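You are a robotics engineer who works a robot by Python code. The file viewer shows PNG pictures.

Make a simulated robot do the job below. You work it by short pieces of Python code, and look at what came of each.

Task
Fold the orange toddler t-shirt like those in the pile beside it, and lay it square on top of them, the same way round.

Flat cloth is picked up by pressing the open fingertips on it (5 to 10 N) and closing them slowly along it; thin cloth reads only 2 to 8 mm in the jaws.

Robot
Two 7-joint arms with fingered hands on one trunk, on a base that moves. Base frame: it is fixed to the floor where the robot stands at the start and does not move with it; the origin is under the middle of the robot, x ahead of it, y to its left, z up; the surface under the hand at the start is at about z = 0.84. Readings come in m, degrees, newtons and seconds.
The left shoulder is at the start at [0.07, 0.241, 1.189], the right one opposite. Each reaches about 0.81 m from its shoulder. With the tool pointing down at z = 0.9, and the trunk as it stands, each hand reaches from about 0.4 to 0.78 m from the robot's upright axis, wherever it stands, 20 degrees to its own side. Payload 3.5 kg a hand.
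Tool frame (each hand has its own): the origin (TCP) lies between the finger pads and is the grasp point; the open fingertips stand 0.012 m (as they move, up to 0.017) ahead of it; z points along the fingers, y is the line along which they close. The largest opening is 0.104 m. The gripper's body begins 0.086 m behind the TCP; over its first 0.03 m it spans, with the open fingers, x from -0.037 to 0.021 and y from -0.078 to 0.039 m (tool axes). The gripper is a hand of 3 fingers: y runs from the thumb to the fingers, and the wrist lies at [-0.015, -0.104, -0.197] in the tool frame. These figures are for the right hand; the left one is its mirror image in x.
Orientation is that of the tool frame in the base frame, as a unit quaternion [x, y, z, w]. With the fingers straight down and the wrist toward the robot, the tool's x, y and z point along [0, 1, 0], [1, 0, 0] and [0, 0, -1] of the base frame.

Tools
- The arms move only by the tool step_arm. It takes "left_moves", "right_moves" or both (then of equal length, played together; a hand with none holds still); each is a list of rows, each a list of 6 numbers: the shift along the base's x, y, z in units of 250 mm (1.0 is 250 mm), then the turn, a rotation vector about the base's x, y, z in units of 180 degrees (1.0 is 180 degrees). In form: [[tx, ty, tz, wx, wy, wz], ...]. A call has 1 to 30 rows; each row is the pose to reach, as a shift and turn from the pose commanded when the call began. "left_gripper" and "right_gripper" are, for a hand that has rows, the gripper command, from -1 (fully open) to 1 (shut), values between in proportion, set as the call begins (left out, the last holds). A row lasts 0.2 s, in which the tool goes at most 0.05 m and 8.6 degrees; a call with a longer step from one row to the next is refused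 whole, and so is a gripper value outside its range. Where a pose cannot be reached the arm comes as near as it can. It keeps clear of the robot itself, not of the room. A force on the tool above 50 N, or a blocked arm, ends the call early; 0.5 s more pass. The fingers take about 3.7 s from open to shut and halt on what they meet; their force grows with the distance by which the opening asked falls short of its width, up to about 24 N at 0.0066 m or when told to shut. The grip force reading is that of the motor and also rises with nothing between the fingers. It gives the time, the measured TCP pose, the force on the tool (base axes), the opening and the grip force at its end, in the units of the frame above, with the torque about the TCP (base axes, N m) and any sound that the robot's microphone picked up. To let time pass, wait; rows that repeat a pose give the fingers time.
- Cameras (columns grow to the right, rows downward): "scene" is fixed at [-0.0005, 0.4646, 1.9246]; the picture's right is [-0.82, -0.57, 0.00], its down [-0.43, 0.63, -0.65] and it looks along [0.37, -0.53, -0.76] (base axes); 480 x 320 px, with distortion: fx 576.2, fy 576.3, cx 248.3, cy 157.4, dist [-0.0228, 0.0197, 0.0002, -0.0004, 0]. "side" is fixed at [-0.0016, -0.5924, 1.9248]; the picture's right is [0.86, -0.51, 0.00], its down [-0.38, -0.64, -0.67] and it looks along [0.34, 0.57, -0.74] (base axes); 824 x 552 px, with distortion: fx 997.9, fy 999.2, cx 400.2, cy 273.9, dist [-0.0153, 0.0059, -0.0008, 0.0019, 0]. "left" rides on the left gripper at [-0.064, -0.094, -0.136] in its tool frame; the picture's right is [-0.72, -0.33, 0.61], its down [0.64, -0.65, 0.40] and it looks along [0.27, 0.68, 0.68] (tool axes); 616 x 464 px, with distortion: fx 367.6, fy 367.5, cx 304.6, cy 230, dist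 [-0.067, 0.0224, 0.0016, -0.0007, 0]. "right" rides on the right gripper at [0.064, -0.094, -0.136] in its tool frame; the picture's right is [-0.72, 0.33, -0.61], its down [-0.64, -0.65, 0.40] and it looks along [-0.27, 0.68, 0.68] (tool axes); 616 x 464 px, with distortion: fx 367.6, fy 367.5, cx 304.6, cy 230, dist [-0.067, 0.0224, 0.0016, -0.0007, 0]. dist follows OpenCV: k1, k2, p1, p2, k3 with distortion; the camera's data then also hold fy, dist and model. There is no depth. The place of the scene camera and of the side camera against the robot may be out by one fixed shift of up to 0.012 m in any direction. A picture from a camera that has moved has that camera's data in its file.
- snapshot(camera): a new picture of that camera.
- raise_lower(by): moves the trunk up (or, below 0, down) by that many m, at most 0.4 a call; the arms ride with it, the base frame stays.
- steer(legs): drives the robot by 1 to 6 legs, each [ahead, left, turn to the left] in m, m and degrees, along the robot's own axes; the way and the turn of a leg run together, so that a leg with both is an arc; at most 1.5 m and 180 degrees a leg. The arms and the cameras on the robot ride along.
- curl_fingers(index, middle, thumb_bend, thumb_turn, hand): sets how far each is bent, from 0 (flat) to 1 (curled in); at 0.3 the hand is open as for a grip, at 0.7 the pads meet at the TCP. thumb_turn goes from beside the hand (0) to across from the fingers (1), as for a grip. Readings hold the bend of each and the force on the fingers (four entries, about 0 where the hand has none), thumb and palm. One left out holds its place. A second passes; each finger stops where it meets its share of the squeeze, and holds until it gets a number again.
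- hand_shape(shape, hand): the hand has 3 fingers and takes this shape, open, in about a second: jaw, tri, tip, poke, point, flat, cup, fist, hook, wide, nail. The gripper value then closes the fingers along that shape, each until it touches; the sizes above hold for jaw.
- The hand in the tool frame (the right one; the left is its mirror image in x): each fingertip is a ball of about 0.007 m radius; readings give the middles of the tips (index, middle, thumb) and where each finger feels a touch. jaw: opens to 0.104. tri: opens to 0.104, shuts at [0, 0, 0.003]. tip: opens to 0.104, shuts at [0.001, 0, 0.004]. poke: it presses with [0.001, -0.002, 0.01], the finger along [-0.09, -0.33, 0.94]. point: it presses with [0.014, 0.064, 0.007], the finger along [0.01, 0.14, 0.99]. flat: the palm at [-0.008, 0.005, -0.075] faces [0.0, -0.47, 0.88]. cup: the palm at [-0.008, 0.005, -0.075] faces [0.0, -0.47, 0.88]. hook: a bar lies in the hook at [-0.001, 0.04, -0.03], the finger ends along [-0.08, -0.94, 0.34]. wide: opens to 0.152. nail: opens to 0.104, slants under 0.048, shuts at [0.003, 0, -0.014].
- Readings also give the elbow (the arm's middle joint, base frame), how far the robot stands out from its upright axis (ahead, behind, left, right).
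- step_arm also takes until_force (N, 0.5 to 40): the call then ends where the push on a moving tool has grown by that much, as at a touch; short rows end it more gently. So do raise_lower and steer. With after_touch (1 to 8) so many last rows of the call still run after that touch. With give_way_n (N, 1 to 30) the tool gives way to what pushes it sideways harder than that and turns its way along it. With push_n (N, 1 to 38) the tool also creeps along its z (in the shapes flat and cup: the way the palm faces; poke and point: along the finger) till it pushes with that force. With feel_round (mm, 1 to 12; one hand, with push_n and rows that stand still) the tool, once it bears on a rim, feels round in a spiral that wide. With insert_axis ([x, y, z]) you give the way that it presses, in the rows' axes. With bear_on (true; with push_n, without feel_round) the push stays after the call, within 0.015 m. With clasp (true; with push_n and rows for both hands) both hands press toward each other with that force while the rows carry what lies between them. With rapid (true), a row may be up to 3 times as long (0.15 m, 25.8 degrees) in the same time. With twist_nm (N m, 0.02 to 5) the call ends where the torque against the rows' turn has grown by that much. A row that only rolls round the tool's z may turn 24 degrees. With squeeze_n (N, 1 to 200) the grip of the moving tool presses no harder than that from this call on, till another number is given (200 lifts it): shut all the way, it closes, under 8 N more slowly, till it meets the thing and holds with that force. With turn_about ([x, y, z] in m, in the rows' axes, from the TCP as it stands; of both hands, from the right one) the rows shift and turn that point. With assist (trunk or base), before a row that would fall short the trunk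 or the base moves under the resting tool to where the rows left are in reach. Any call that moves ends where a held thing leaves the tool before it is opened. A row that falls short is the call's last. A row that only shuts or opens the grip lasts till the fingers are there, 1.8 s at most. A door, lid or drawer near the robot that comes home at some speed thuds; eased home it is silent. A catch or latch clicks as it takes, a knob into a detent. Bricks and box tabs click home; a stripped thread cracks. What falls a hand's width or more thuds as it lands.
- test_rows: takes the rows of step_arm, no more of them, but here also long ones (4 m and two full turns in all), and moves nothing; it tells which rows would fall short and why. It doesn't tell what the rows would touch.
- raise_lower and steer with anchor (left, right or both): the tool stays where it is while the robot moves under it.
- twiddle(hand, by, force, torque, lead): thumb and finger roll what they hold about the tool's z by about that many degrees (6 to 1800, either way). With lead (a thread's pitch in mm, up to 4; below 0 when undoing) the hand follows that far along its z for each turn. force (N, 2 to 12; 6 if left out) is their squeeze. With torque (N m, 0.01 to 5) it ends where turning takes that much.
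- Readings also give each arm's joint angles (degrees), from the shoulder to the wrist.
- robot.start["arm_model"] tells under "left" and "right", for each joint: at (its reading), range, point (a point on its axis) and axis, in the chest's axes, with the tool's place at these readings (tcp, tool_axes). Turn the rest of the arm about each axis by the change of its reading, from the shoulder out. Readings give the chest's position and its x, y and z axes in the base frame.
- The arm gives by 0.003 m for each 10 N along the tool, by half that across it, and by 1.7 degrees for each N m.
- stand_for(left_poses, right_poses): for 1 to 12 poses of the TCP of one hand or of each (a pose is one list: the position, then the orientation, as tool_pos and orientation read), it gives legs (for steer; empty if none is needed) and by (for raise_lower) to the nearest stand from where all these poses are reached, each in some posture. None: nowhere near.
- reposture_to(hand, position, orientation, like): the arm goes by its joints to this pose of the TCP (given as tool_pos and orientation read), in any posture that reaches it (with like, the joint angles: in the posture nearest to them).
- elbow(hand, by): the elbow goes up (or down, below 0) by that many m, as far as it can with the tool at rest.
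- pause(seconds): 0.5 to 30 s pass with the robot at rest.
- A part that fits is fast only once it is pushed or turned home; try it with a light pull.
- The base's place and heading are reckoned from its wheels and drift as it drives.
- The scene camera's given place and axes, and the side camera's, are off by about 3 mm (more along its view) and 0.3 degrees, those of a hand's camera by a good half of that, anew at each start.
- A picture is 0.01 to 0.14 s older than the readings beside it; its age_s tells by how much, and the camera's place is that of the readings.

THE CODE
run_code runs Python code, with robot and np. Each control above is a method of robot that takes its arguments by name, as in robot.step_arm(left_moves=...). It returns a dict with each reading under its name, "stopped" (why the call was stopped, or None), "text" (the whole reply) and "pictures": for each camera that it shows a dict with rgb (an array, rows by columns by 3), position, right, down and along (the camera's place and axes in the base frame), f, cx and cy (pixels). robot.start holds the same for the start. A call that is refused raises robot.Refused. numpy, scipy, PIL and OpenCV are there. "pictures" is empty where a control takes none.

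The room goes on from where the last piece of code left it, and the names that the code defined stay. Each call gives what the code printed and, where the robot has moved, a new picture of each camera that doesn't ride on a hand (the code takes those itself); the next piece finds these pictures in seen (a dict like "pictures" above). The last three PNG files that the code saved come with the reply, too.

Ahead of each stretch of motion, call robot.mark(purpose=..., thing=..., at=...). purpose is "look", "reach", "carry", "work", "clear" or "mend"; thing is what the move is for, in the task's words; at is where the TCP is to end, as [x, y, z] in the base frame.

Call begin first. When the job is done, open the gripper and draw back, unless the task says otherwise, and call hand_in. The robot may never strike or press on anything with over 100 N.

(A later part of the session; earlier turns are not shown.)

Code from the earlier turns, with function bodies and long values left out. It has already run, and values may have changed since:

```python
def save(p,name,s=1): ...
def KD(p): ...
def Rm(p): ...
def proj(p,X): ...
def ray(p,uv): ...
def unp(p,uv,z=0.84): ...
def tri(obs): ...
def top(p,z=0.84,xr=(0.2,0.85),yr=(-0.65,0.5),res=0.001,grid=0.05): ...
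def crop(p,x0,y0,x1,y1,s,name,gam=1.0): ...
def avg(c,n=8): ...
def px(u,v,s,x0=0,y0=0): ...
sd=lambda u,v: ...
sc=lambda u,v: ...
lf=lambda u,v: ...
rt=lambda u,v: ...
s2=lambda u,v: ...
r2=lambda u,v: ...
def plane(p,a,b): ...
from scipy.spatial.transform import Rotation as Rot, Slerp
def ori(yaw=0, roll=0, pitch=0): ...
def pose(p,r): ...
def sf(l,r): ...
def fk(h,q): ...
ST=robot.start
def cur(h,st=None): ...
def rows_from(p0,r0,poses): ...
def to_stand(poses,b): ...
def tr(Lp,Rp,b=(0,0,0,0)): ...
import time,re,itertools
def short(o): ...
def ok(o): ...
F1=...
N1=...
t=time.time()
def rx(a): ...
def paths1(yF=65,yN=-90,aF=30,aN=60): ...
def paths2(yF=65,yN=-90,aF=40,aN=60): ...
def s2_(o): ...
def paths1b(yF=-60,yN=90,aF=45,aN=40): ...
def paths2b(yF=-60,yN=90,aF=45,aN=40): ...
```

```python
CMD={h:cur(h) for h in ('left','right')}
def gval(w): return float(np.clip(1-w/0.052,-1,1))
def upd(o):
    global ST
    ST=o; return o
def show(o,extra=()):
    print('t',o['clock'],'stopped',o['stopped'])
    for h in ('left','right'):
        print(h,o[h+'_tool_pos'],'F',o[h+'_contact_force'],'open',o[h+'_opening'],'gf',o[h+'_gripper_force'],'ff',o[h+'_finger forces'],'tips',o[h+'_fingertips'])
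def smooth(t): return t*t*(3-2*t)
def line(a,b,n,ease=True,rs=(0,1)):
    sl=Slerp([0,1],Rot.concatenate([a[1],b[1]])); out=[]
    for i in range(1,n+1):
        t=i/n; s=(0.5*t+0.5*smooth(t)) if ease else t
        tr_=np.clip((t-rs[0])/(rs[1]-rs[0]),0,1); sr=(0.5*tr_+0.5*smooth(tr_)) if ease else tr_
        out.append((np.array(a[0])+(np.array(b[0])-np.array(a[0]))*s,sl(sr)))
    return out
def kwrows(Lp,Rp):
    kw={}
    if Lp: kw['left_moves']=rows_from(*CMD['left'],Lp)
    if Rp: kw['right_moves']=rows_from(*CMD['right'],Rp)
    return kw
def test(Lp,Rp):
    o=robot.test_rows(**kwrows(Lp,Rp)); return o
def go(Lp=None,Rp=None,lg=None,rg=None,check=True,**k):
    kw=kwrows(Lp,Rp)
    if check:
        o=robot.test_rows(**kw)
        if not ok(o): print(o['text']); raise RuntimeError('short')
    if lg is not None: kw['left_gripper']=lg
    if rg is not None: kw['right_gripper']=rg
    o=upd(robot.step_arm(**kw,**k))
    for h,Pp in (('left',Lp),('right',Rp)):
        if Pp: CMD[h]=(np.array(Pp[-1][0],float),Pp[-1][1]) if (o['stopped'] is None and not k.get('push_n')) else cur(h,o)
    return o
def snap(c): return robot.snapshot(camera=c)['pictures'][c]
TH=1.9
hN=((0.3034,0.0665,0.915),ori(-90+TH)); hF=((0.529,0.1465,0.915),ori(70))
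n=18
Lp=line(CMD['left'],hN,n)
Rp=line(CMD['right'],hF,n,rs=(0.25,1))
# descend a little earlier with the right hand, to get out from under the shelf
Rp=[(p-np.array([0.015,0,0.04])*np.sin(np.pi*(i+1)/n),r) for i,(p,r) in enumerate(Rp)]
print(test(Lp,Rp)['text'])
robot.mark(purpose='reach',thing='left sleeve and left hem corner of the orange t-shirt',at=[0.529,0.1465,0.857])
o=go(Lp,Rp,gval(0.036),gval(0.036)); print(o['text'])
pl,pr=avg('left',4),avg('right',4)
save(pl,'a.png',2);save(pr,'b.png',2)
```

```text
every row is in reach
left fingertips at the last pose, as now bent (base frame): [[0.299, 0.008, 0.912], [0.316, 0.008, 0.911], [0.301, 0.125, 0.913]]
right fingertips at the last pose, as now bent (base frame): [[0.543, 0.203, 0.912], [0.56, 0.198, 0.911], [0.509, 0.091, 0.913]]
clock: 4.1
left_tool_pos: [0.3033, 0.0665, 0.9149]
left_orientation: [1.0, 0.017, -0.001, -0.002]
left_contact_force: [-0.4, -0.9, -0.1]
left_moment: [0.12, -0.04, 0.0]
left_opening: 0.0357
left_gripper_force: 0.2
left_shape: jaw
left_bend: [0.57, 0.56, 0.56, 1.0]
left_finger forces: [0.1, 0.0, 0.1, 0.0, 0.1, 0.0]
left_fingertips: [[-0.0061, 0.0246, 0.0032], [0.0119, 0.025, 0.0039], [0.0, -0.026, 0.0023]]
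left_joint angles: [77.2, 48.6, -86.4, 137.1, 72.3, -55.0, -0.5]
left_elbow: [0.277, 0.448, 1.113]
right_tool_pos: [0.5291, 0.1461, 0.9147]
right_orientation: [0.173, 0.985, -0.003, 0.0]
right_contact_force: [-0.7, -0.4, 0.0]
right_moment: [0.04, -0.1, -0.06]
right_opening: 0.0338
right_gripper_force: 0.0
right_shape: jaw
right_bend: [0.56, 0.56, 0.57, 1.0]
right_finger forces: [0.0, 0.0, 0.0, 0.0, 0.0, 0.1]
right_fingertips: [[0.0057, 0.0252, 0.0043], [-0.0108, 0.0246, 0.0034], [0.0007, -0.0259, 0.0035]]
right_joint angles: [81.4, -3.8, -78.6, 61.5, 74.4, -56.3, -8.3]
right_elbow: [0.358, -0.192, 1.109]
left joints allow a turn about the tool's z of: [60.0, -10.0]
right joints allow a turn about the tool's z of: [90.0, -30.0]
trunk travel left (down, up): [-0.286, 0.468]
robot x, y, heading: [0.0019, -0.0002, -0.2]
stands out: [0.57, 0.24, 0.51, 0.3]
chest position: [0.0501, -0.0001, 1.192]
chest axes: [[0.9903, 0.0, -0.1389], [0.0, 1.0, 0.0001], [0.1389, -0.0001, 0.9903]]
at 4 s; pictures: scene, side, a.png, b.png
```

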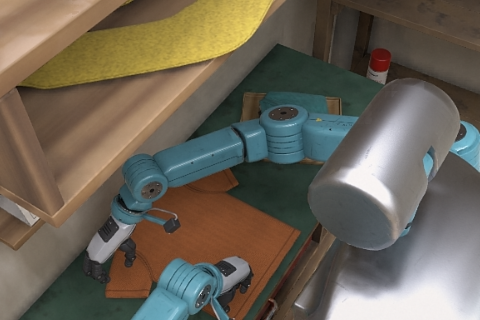

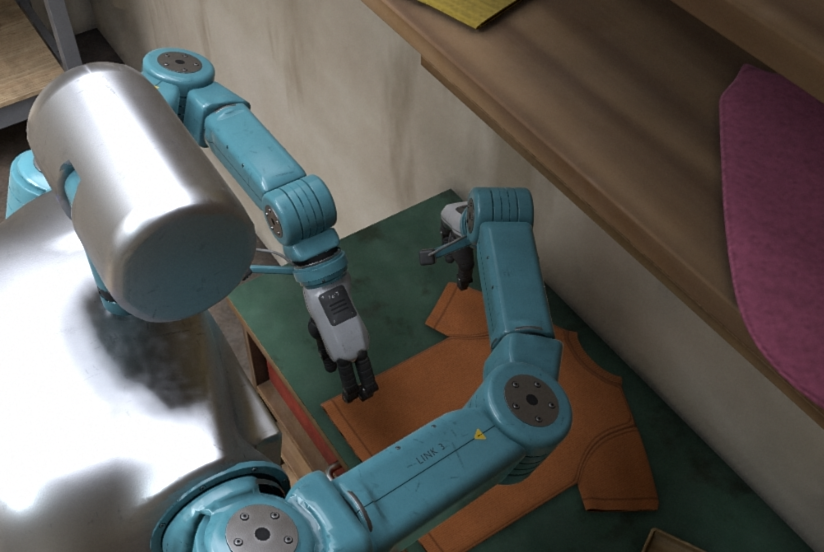

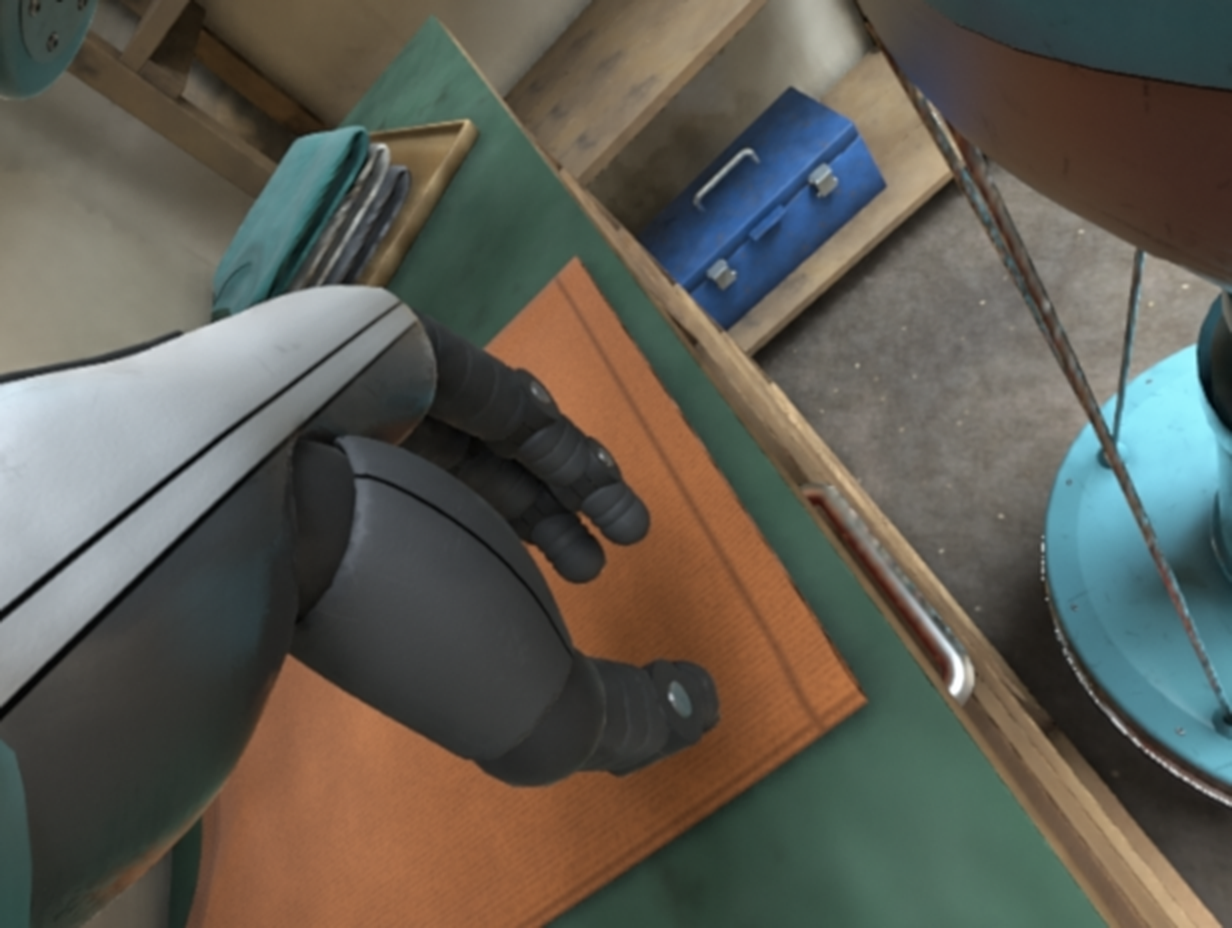

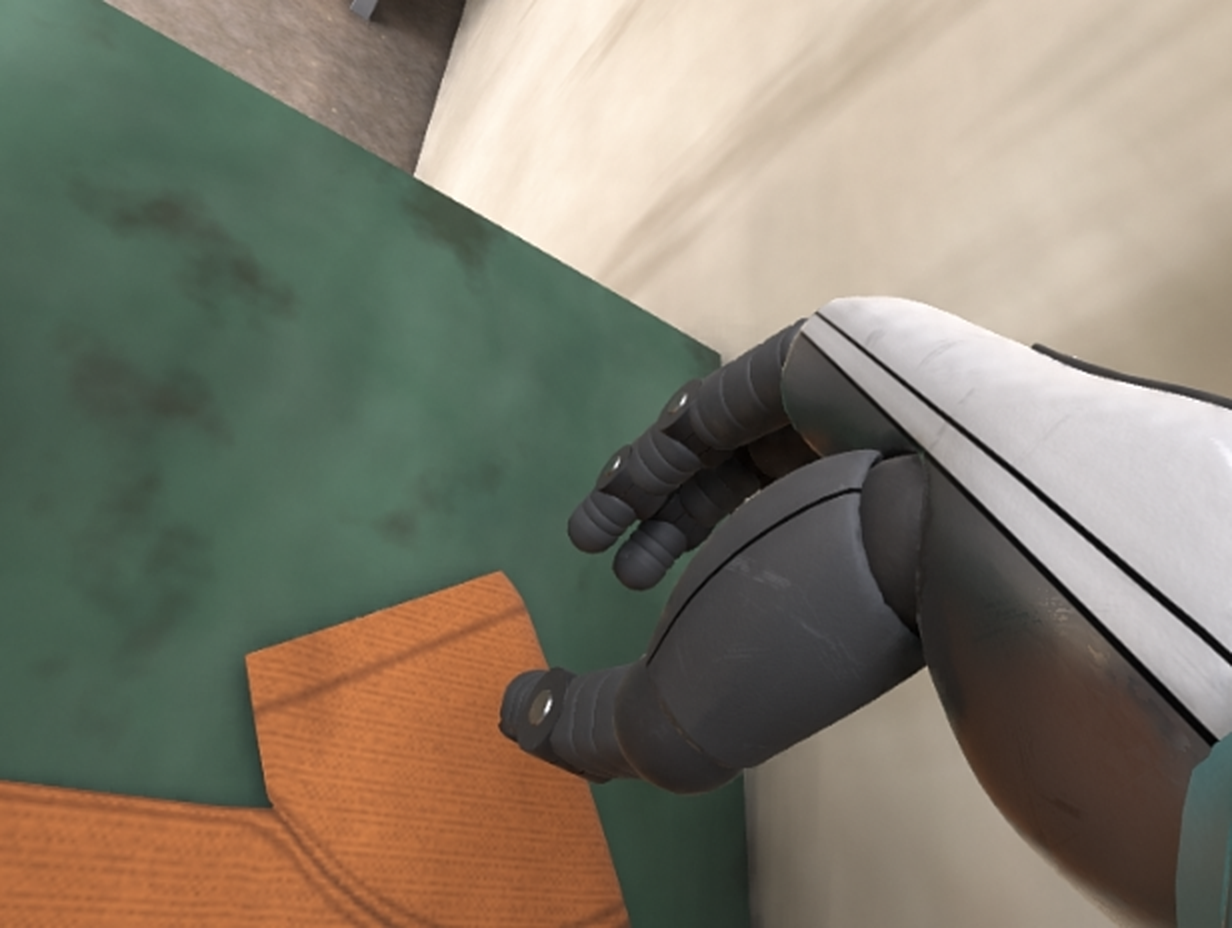

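```python
D2=avg('side',4); S2=avg('scene',4)
l2=lambda u,v:(pl,px(u,v,2)); r3=lambda u,v:(pr,px(u,v,2))
for k,o in {'Lsl_top':[lf(908,652),r3(502,571)],'Lsl_bot':[lf(1068,712),r3(246,656)],'Lpit':[lf(1102,650),r3(273,806)],'tabcorner':[lf(640,660),r3(721,354)]}.items():
    print(k,tri(o))
for z in (0.843,0.847):
    print(z,'hem L',unp(pl,[px(867,701,2)],z),'hem R',unp(pl,[px(577,256,2)],z),'side',unp(pl,[px(552,925,2)],z),'sl',unp(pr,[px(502,571,2),px(246,656,2)],z))
print('table near right corner',unp(pl,[px(434,17,2)],0.84))
crop(pl,90,40,260,170,8,'a.png',0.8)
a=top(pl,z=0.845,xr=(0.25,0.42),yr=(-0.2,0.13),res=0.00025)
save(a,'b.png')
save(top(pr,z=0.845,xr=(0.42,0.62),yr=(0.05,0.25),res=0.00025),'c.png')
# shelf unit on the right: floor contact
print('floor pts',unp(pl,[px(757,358,2),px(962,183,2)],0.0))
print('base rim',unp(pl,[px(1045,540,2),px(1120,710,2),px(1120,395,2)],0.25))
```

```text
Lsl_top (array([0.5458, 0.1856, 0.8373]), [np.float64(8.473599690860033e-05), np.float64(8.47359969085959e-05)])
Lsl_bot (array([0.4736, 0.1363, 0.8363]), [np.float64(0.00017295117806477974), np.float64(0.0001729511780648153)])
Lpit (array([0.4922, 0.1023, 0.8282]), [np.float64(0.0013303933370666784), np.float64(0.001330393337066666)])
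tabcorner (array([0.6541, 0.3504, 0.8394]), [np.float64(0.0013787146627412656), np.float64(0.0013787146627410101)])
0.843 hem L [[0.2834 0.0904 0.843 ]] hem R [[ 0.2928 -0.1756  0.843 ]] side [[0.4097 0.098  0.843 ]] sl [[0.543  0.1827 0.843 ]
 [0.4726 0.1346 0.843 ]]
0.847 hem L [[0.2825 0.0917 0.847 ]] hem R [[ 0.2917 -0.1691  0.847 ]] side [[0.4064 0.0991 0.847 ]] sl [[0.5409 0.1807 0.847 ]
 [0.4719 0.1335 0.847 ]]
table near right corner [[ 0.2983 -0.708   0.84  ]]
floor pts [[ 0.3141 -0.8297  0.    ]
 [-0.157  -0.8354  0.    ]]
base rim [[ 0.1744 -0.1419  0.25  ]
 [ 0.2247  0.022   0.25  ]
 [ 0.0214 -0.2221  0.25  ]]
at 4 s; pictures: a.png, b.png, c.png
```

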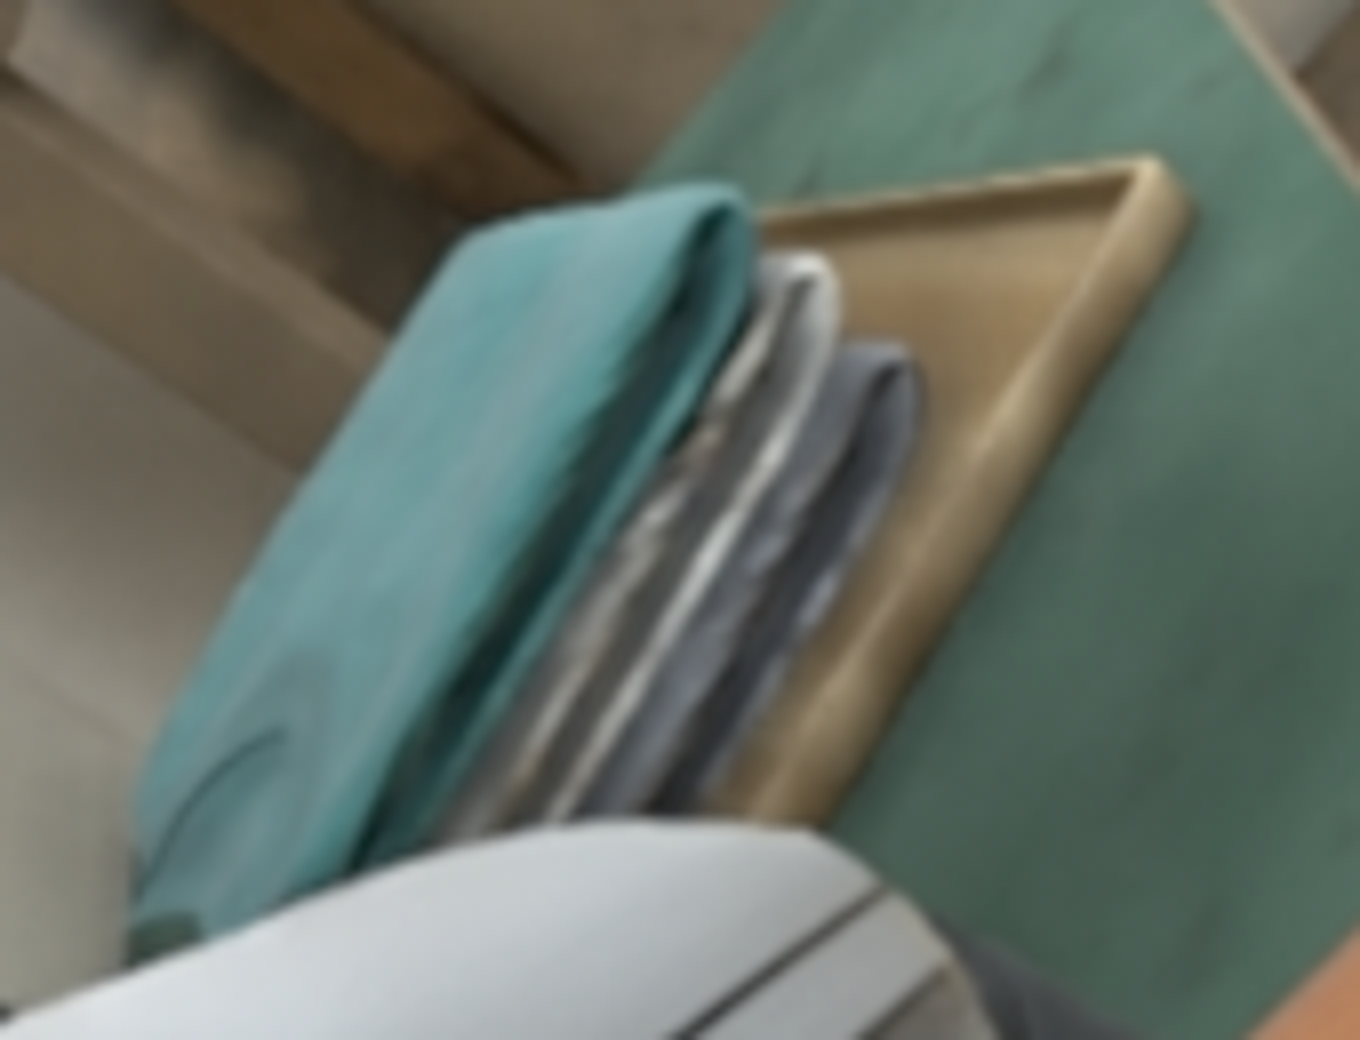

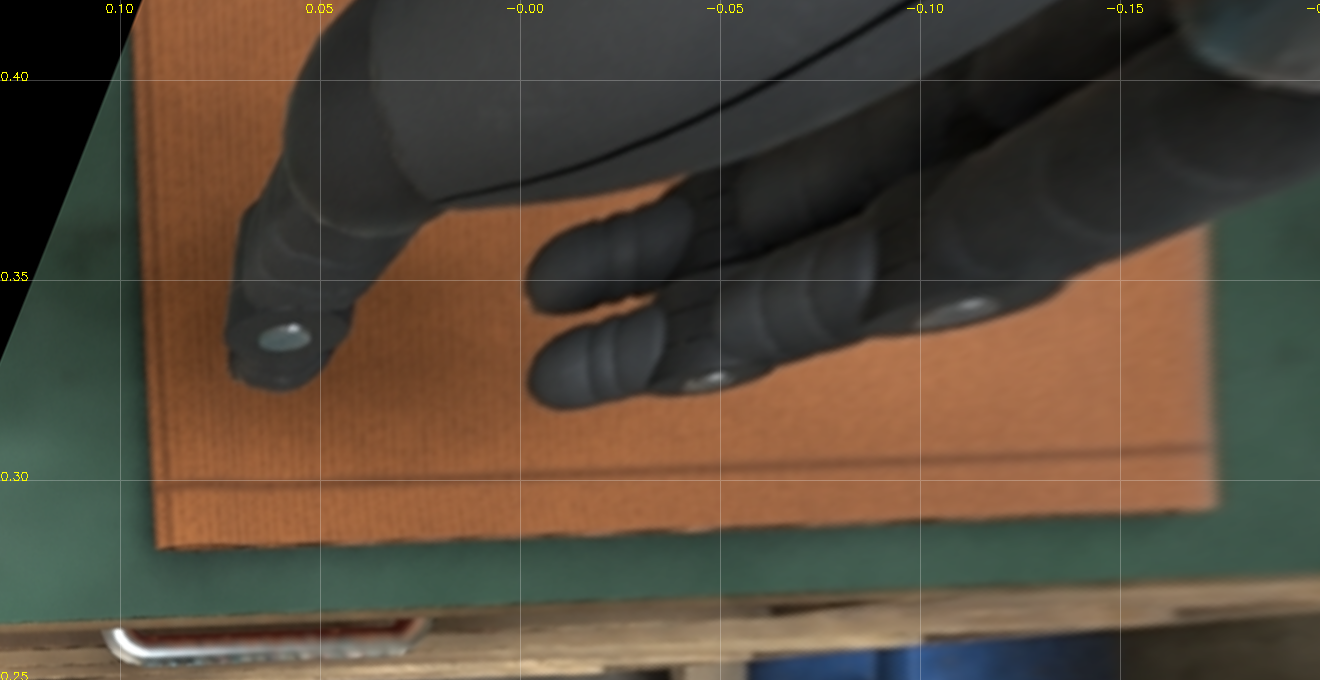

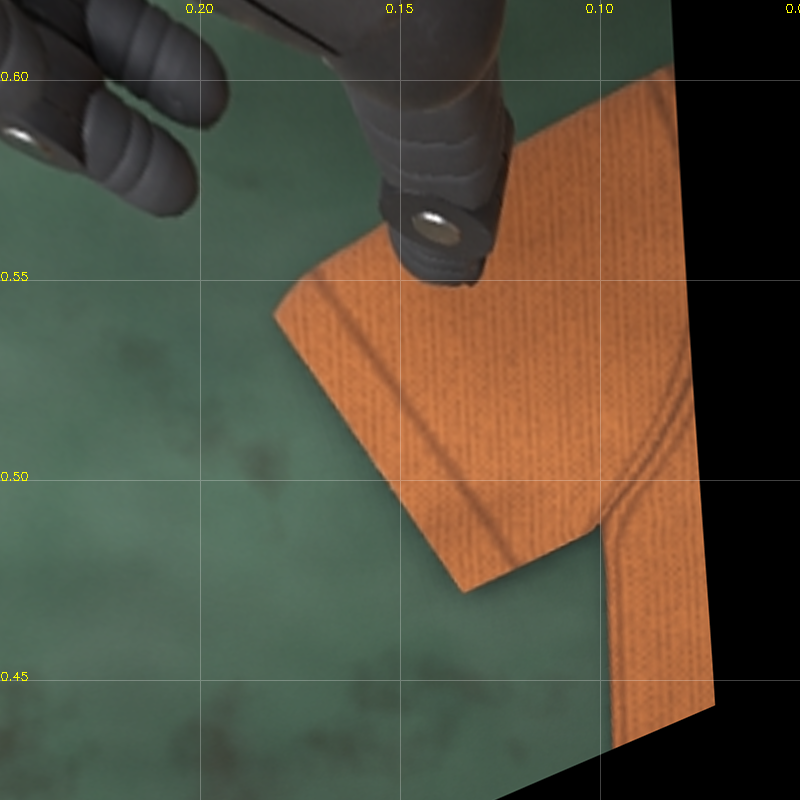

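```python
gN=((0.305,0.0612,0.860),ori(-90+TH)); gF=((0.530,0.144,0.860),ori(70))
o=go(line(CMD['left'],gN,4),line(CMD['right'],gF,4)); show(o)
o=go([CMD['left']]*6,[CMD['right']]*6,push_n=7); print(o['text'])
save(snap('left'),'a.png',2);save(snap('right'),'b.png',2)
```

```text
t 5.4 stopped None
left [0.3048, 0.0611, 0.8603] F [-0.2, -0.6, 0.3] open 0.0357 gf 0.0 ff [0.0, 0.0, 0.0, 0.0, 0.0, 0.1] tips [[-0.0061, 0.0246, 0.0032], [0.0119, 0.025, 0.0039], [0.0, -0.026, 0.0023]]
right [0.5296, 0.1445, 0.86] F [-0.4, 0.0, 0.1] open 0.0338 gf 0.0 ff [0.0, 0.0, 0.0, 0.1, 0.0, 0.0] tips [[0.0057, 0.0252, 0.0043], [-0.0108, 0.0246, 0.0034], [0.0007, -0.0259, 0.0035]]
clock: 7.1
left_tool_pos: [0.3047, 0.0608, 0.8528]
left_orientation: [1.0, 0.017, 0.002, 0.003]
left_contact_force: [0.3, 0.4, 7.8]
left_mean force: [0.36, -0.07, 3.99]
left_moment: [-0.04, 0.02, -0.01]
left_opening: 0.0352
left_gripper_force: 0.0
left_shape: jaw
left_bend: [0.57, 0.57, 0.56, 1.0]
left_finger forces: [0.0, 0.0, 0.1, 0.1, 0.0, 0.1]
left_fingertips: [[-0.0059, 0.0244, 0.0036], [0.0113, 0.0241, 0.0039], [0.0, -0.026, 0.0023]]
left_joint angles: [69.4, 46.9, -91.1, 131.1, 62.9, -49.2, -3.6]
left_elbow: [0.269, 0.441, 1.08]
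right_tool_pos: [0.5299, 0.144, 0.8533]
right_orientation: [0.175, 0.985, 0.001, 0.002]
right_contact_force: [-0.7, -1.4, 7.0]
right_mean force: [-0.29, -0.66, 4.45]
right_moment: [0.02, -0.08, -0.04]
right_opening: 0.0355
right_gripper_force: 0.2
right_shape: jaw
right_bend: [0.56, 0.56, 0.57, 1.0]
right_finger forces: [0.0, 0.0, 0.0, 0.1, 0.1, 0.0]
right_fingertips: [[0.0057, 0.0252, 0.0043], [-0.0108, 0.0246, 0.0034], [0.0007, -0.0259, 0.0035]]
right_joint angles: [79.2, -4.6, -87.9, 56.0, 79.4, -46.0, -11.8]
right_elbow: [0.353, -0.188, 1.095]
left joints allow a turn about the tool's z of: [60.0, -40.0]
right joints allow a turn about the tool's z of: [80.0, -20.0]
trunk travel left (down, up): [-0.286, 0.468]
robot x, y, heading: [0.0019, -0.0002, -0.2]
stands out: [0.57, 0.24, 0.5, 0.3]
chest position: [0.0491, -0.0002, 1.1923]
chest axes: [[0.9904, 0.0, -0.1379], [0.0, 1.0, 0.0002], [0.1379, -0.0002, 0.9904]]
at 7 s; pictures: scene, side, a.png, b.png
```

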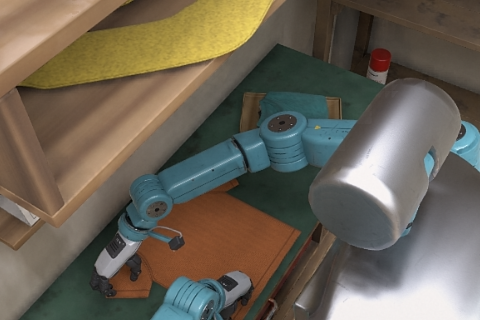

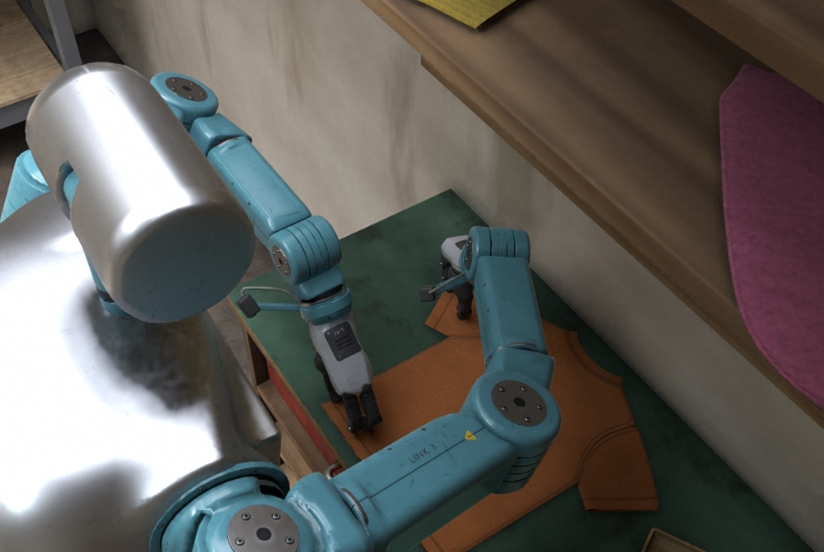

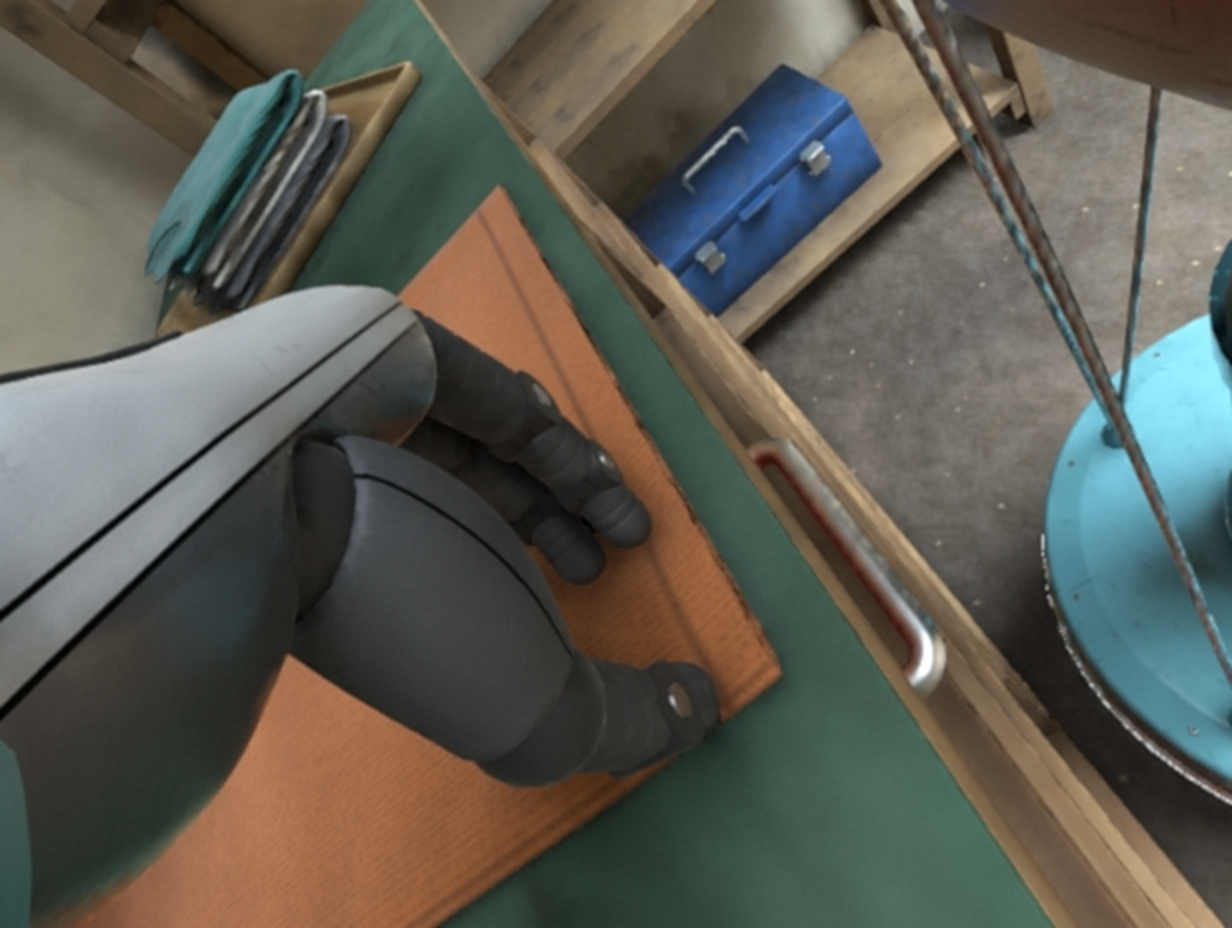

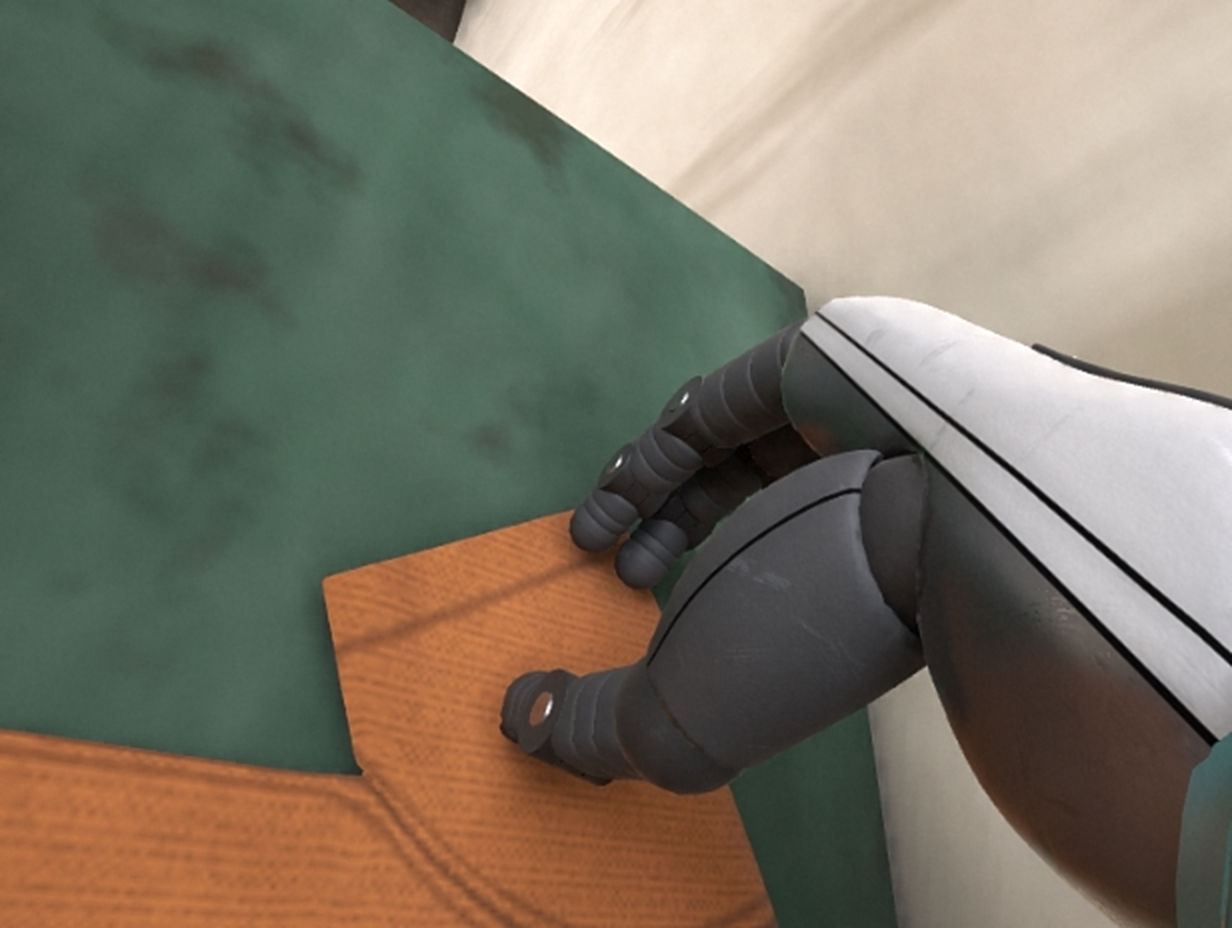

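```python
def shifts(h,d,n,hold=0):
    p,r=CMD[h]; out=[(p+np.array(d)*i/n,r) for i in range(1,n+1)]
    return out+[out[-1]]*hold
dL=CMD['left'][1].apply([0,0.015,0]); dR=CMD['right'][1].apply([0,-0.015,0]); dL[2]=dR[2]=0
robot.mark(purpose='reach',thing='left sleeve and left hem corner of the orange t-shirt',at=list(CMD['right'][0]+dR))
o=go(shifts('left',dL,6,4),shifts('right',dR,6,4),1,1,push_n=7); show(o)
save(snap('left'),'a.png',2);save(snap('right'),'b.png',2)
```

```text
t 9.6 stopped None
left [0.3051, 0.045, 0.853] F [-1.6, -0.4, 7.9] open 0.0 gf 23.7 ff [0.0, 0.1, 0.0, 0.0, 0.1, 0.0] tips [[-0.006, 0.0022, 0.0036], [0.0106, 0.0011, 0.0045], [0.0003, -0.0098, 0.0041]]
right [0.5265, 0.1302, 0.8536] F [2.4, -0.9, 6.8] open 0.0 gf 23.5 ff [0.0, 0.0, 0.0, 0.0, 0.0, 0.1] tips [[0.0128, 0.0035, 0.0022], [-0.0081, 0.004, 0.0052], [0.0017, -0.005, 0.0029]]
at 10 s; pictures: scene, side, a.png, b.png
```

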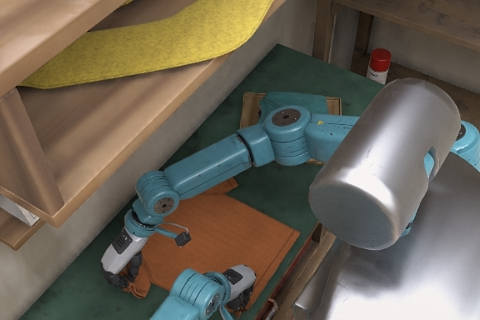

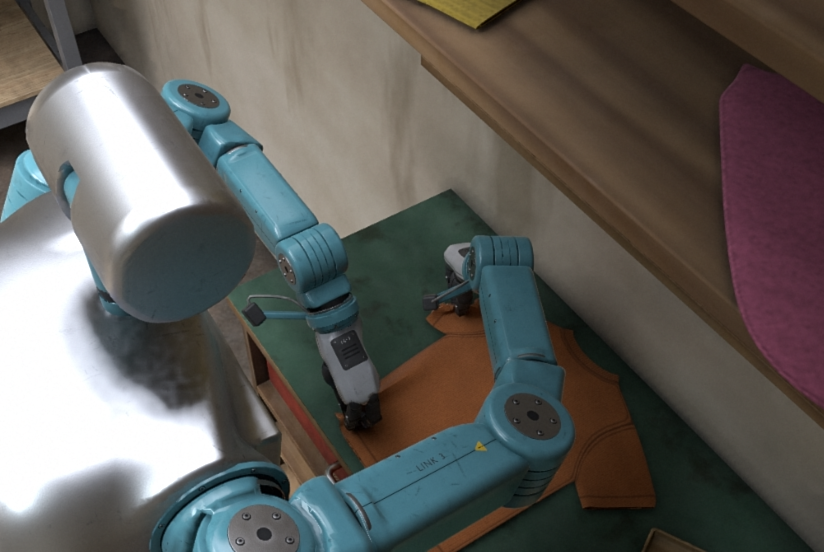

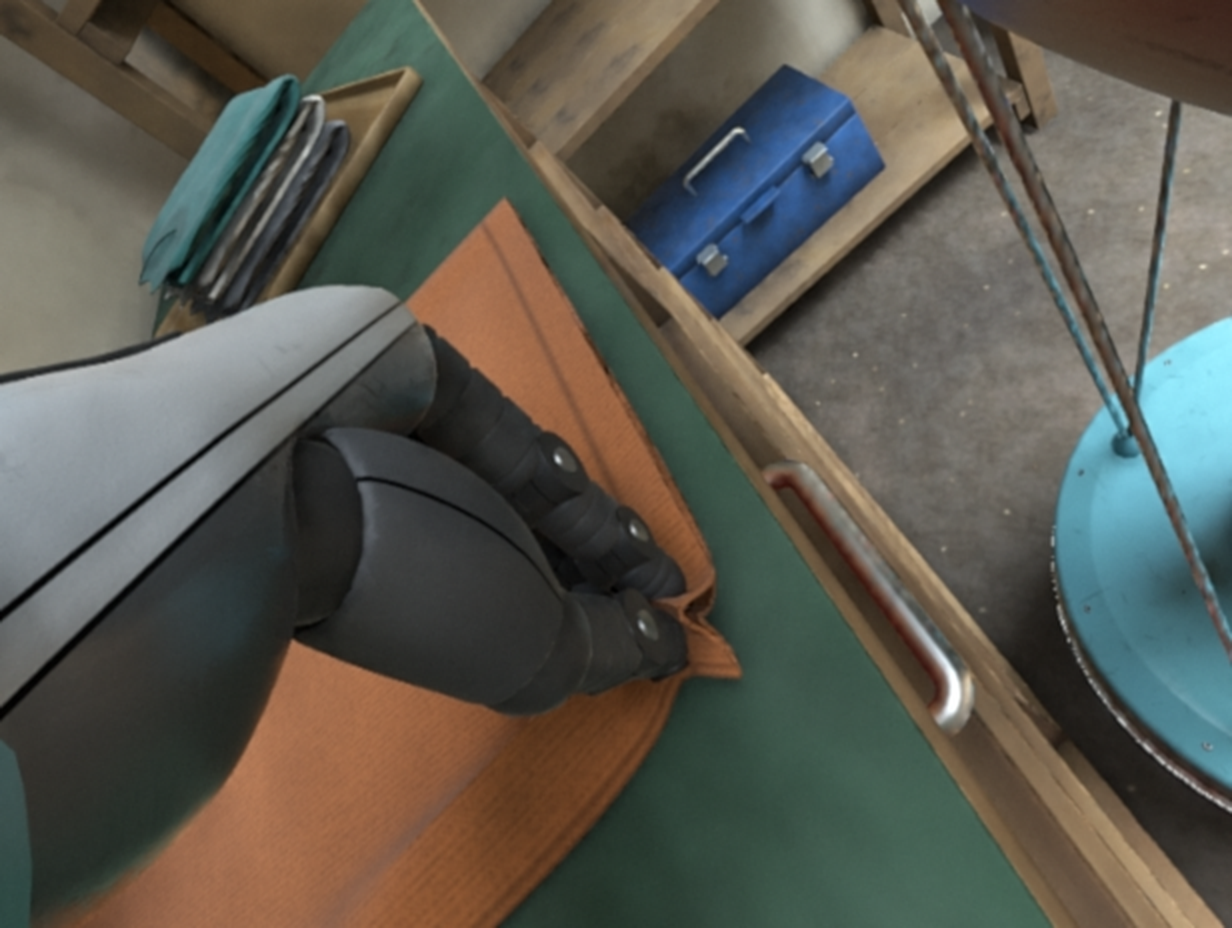

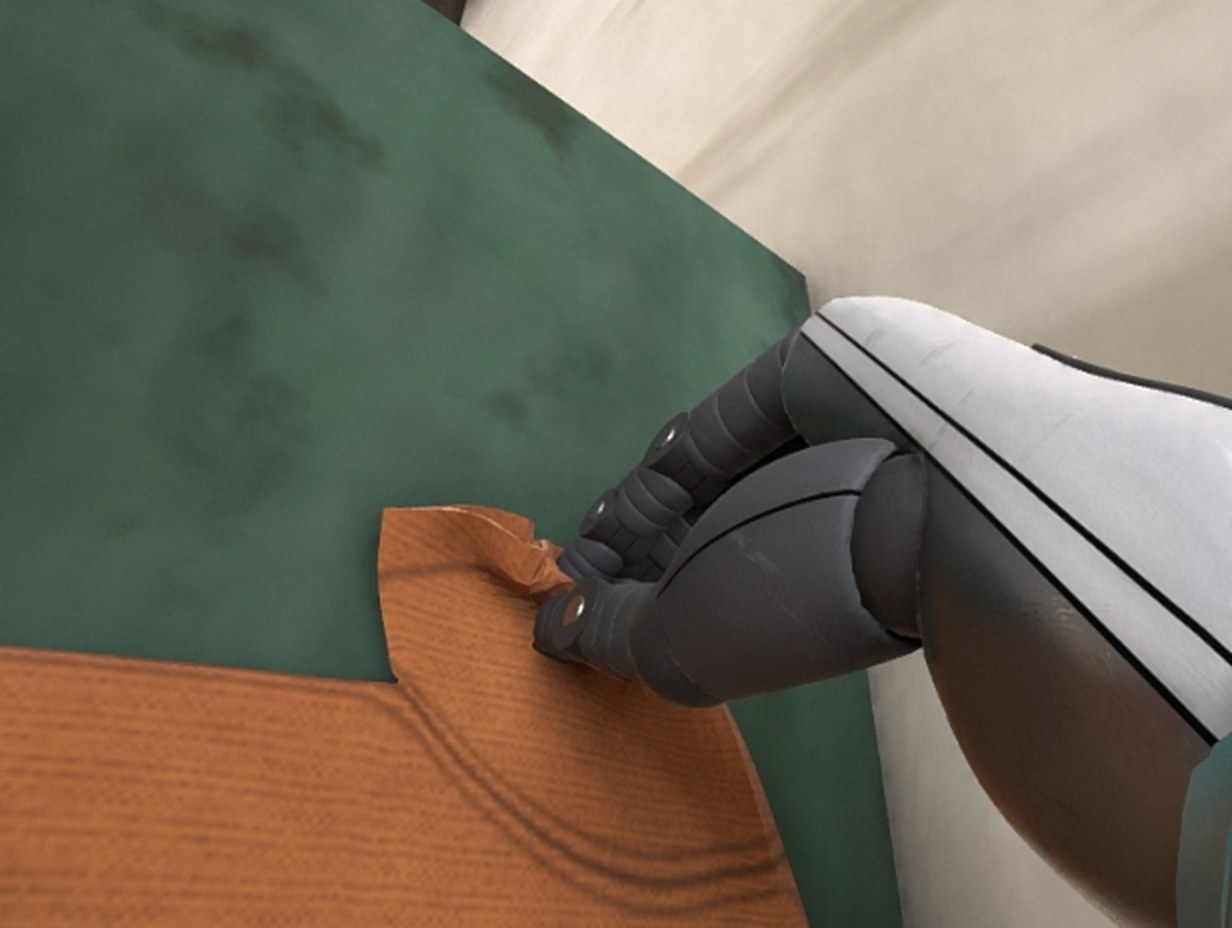

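```python
def arc(a,pe,H,ang,n,ry=0):
    p0,r0=a; out=[]
    for i in range(1,n+1):
        t=i/n; s=0.6*t+0.4*smooth(t)
        p=p0+(np.array(pe)-p0)*s; p[2]+=H*np.sin(np.pi*s)**0.9 if s<1 else 0
        out.append((p,rx(ang*s)*r0))
    return out
n=14
Lp=arc(CMD['left'],(0.306,0.008,0.867),0.018,60,n)
Rp=arc(CMD['right'],(0.533,-0.058,0.868),0.078,35,n)
robot.mark(purpose='work',thing='left side of the orange t-shirt',at=[0.533,-0.058,0.868])
o=go(Lp,Rp); show(o)
save(snap('left'),'a.png',2);save(snap('right'),'b.png',2); crop(snap('side'),300,260,700,552,3,'c.png',0.8)
```

```text
t 13.4 stopped None
left [0.3061, 0.0089, 0.8644] F [3.9, 1.6, 1.4] open 0.0 gf 23.5 ff [0.0, 0.0, 0.1, 0.0, 0.1, 0.0] tips [[-0.006, 0.0026, 0.0047], [0.0119, 0.0007, 0.0052], [0.0008, -0.0085, 0.0035]]
right [0.531, -0.0587, 0.8644] F [-0.3, 1.4, 2.2] open 0.0 gf 23.8 ff [0.0, 0.0, 0.0, 0.0, 0.0, 0.0] tips [[0.0039, 0.0082, 0.0038], [-0.0092, 0.0026, 0.0048], [0.001, -0.0047, 0.0033]]
at 15 s; pictures: scene, side, a.png, b.png, c.png
```

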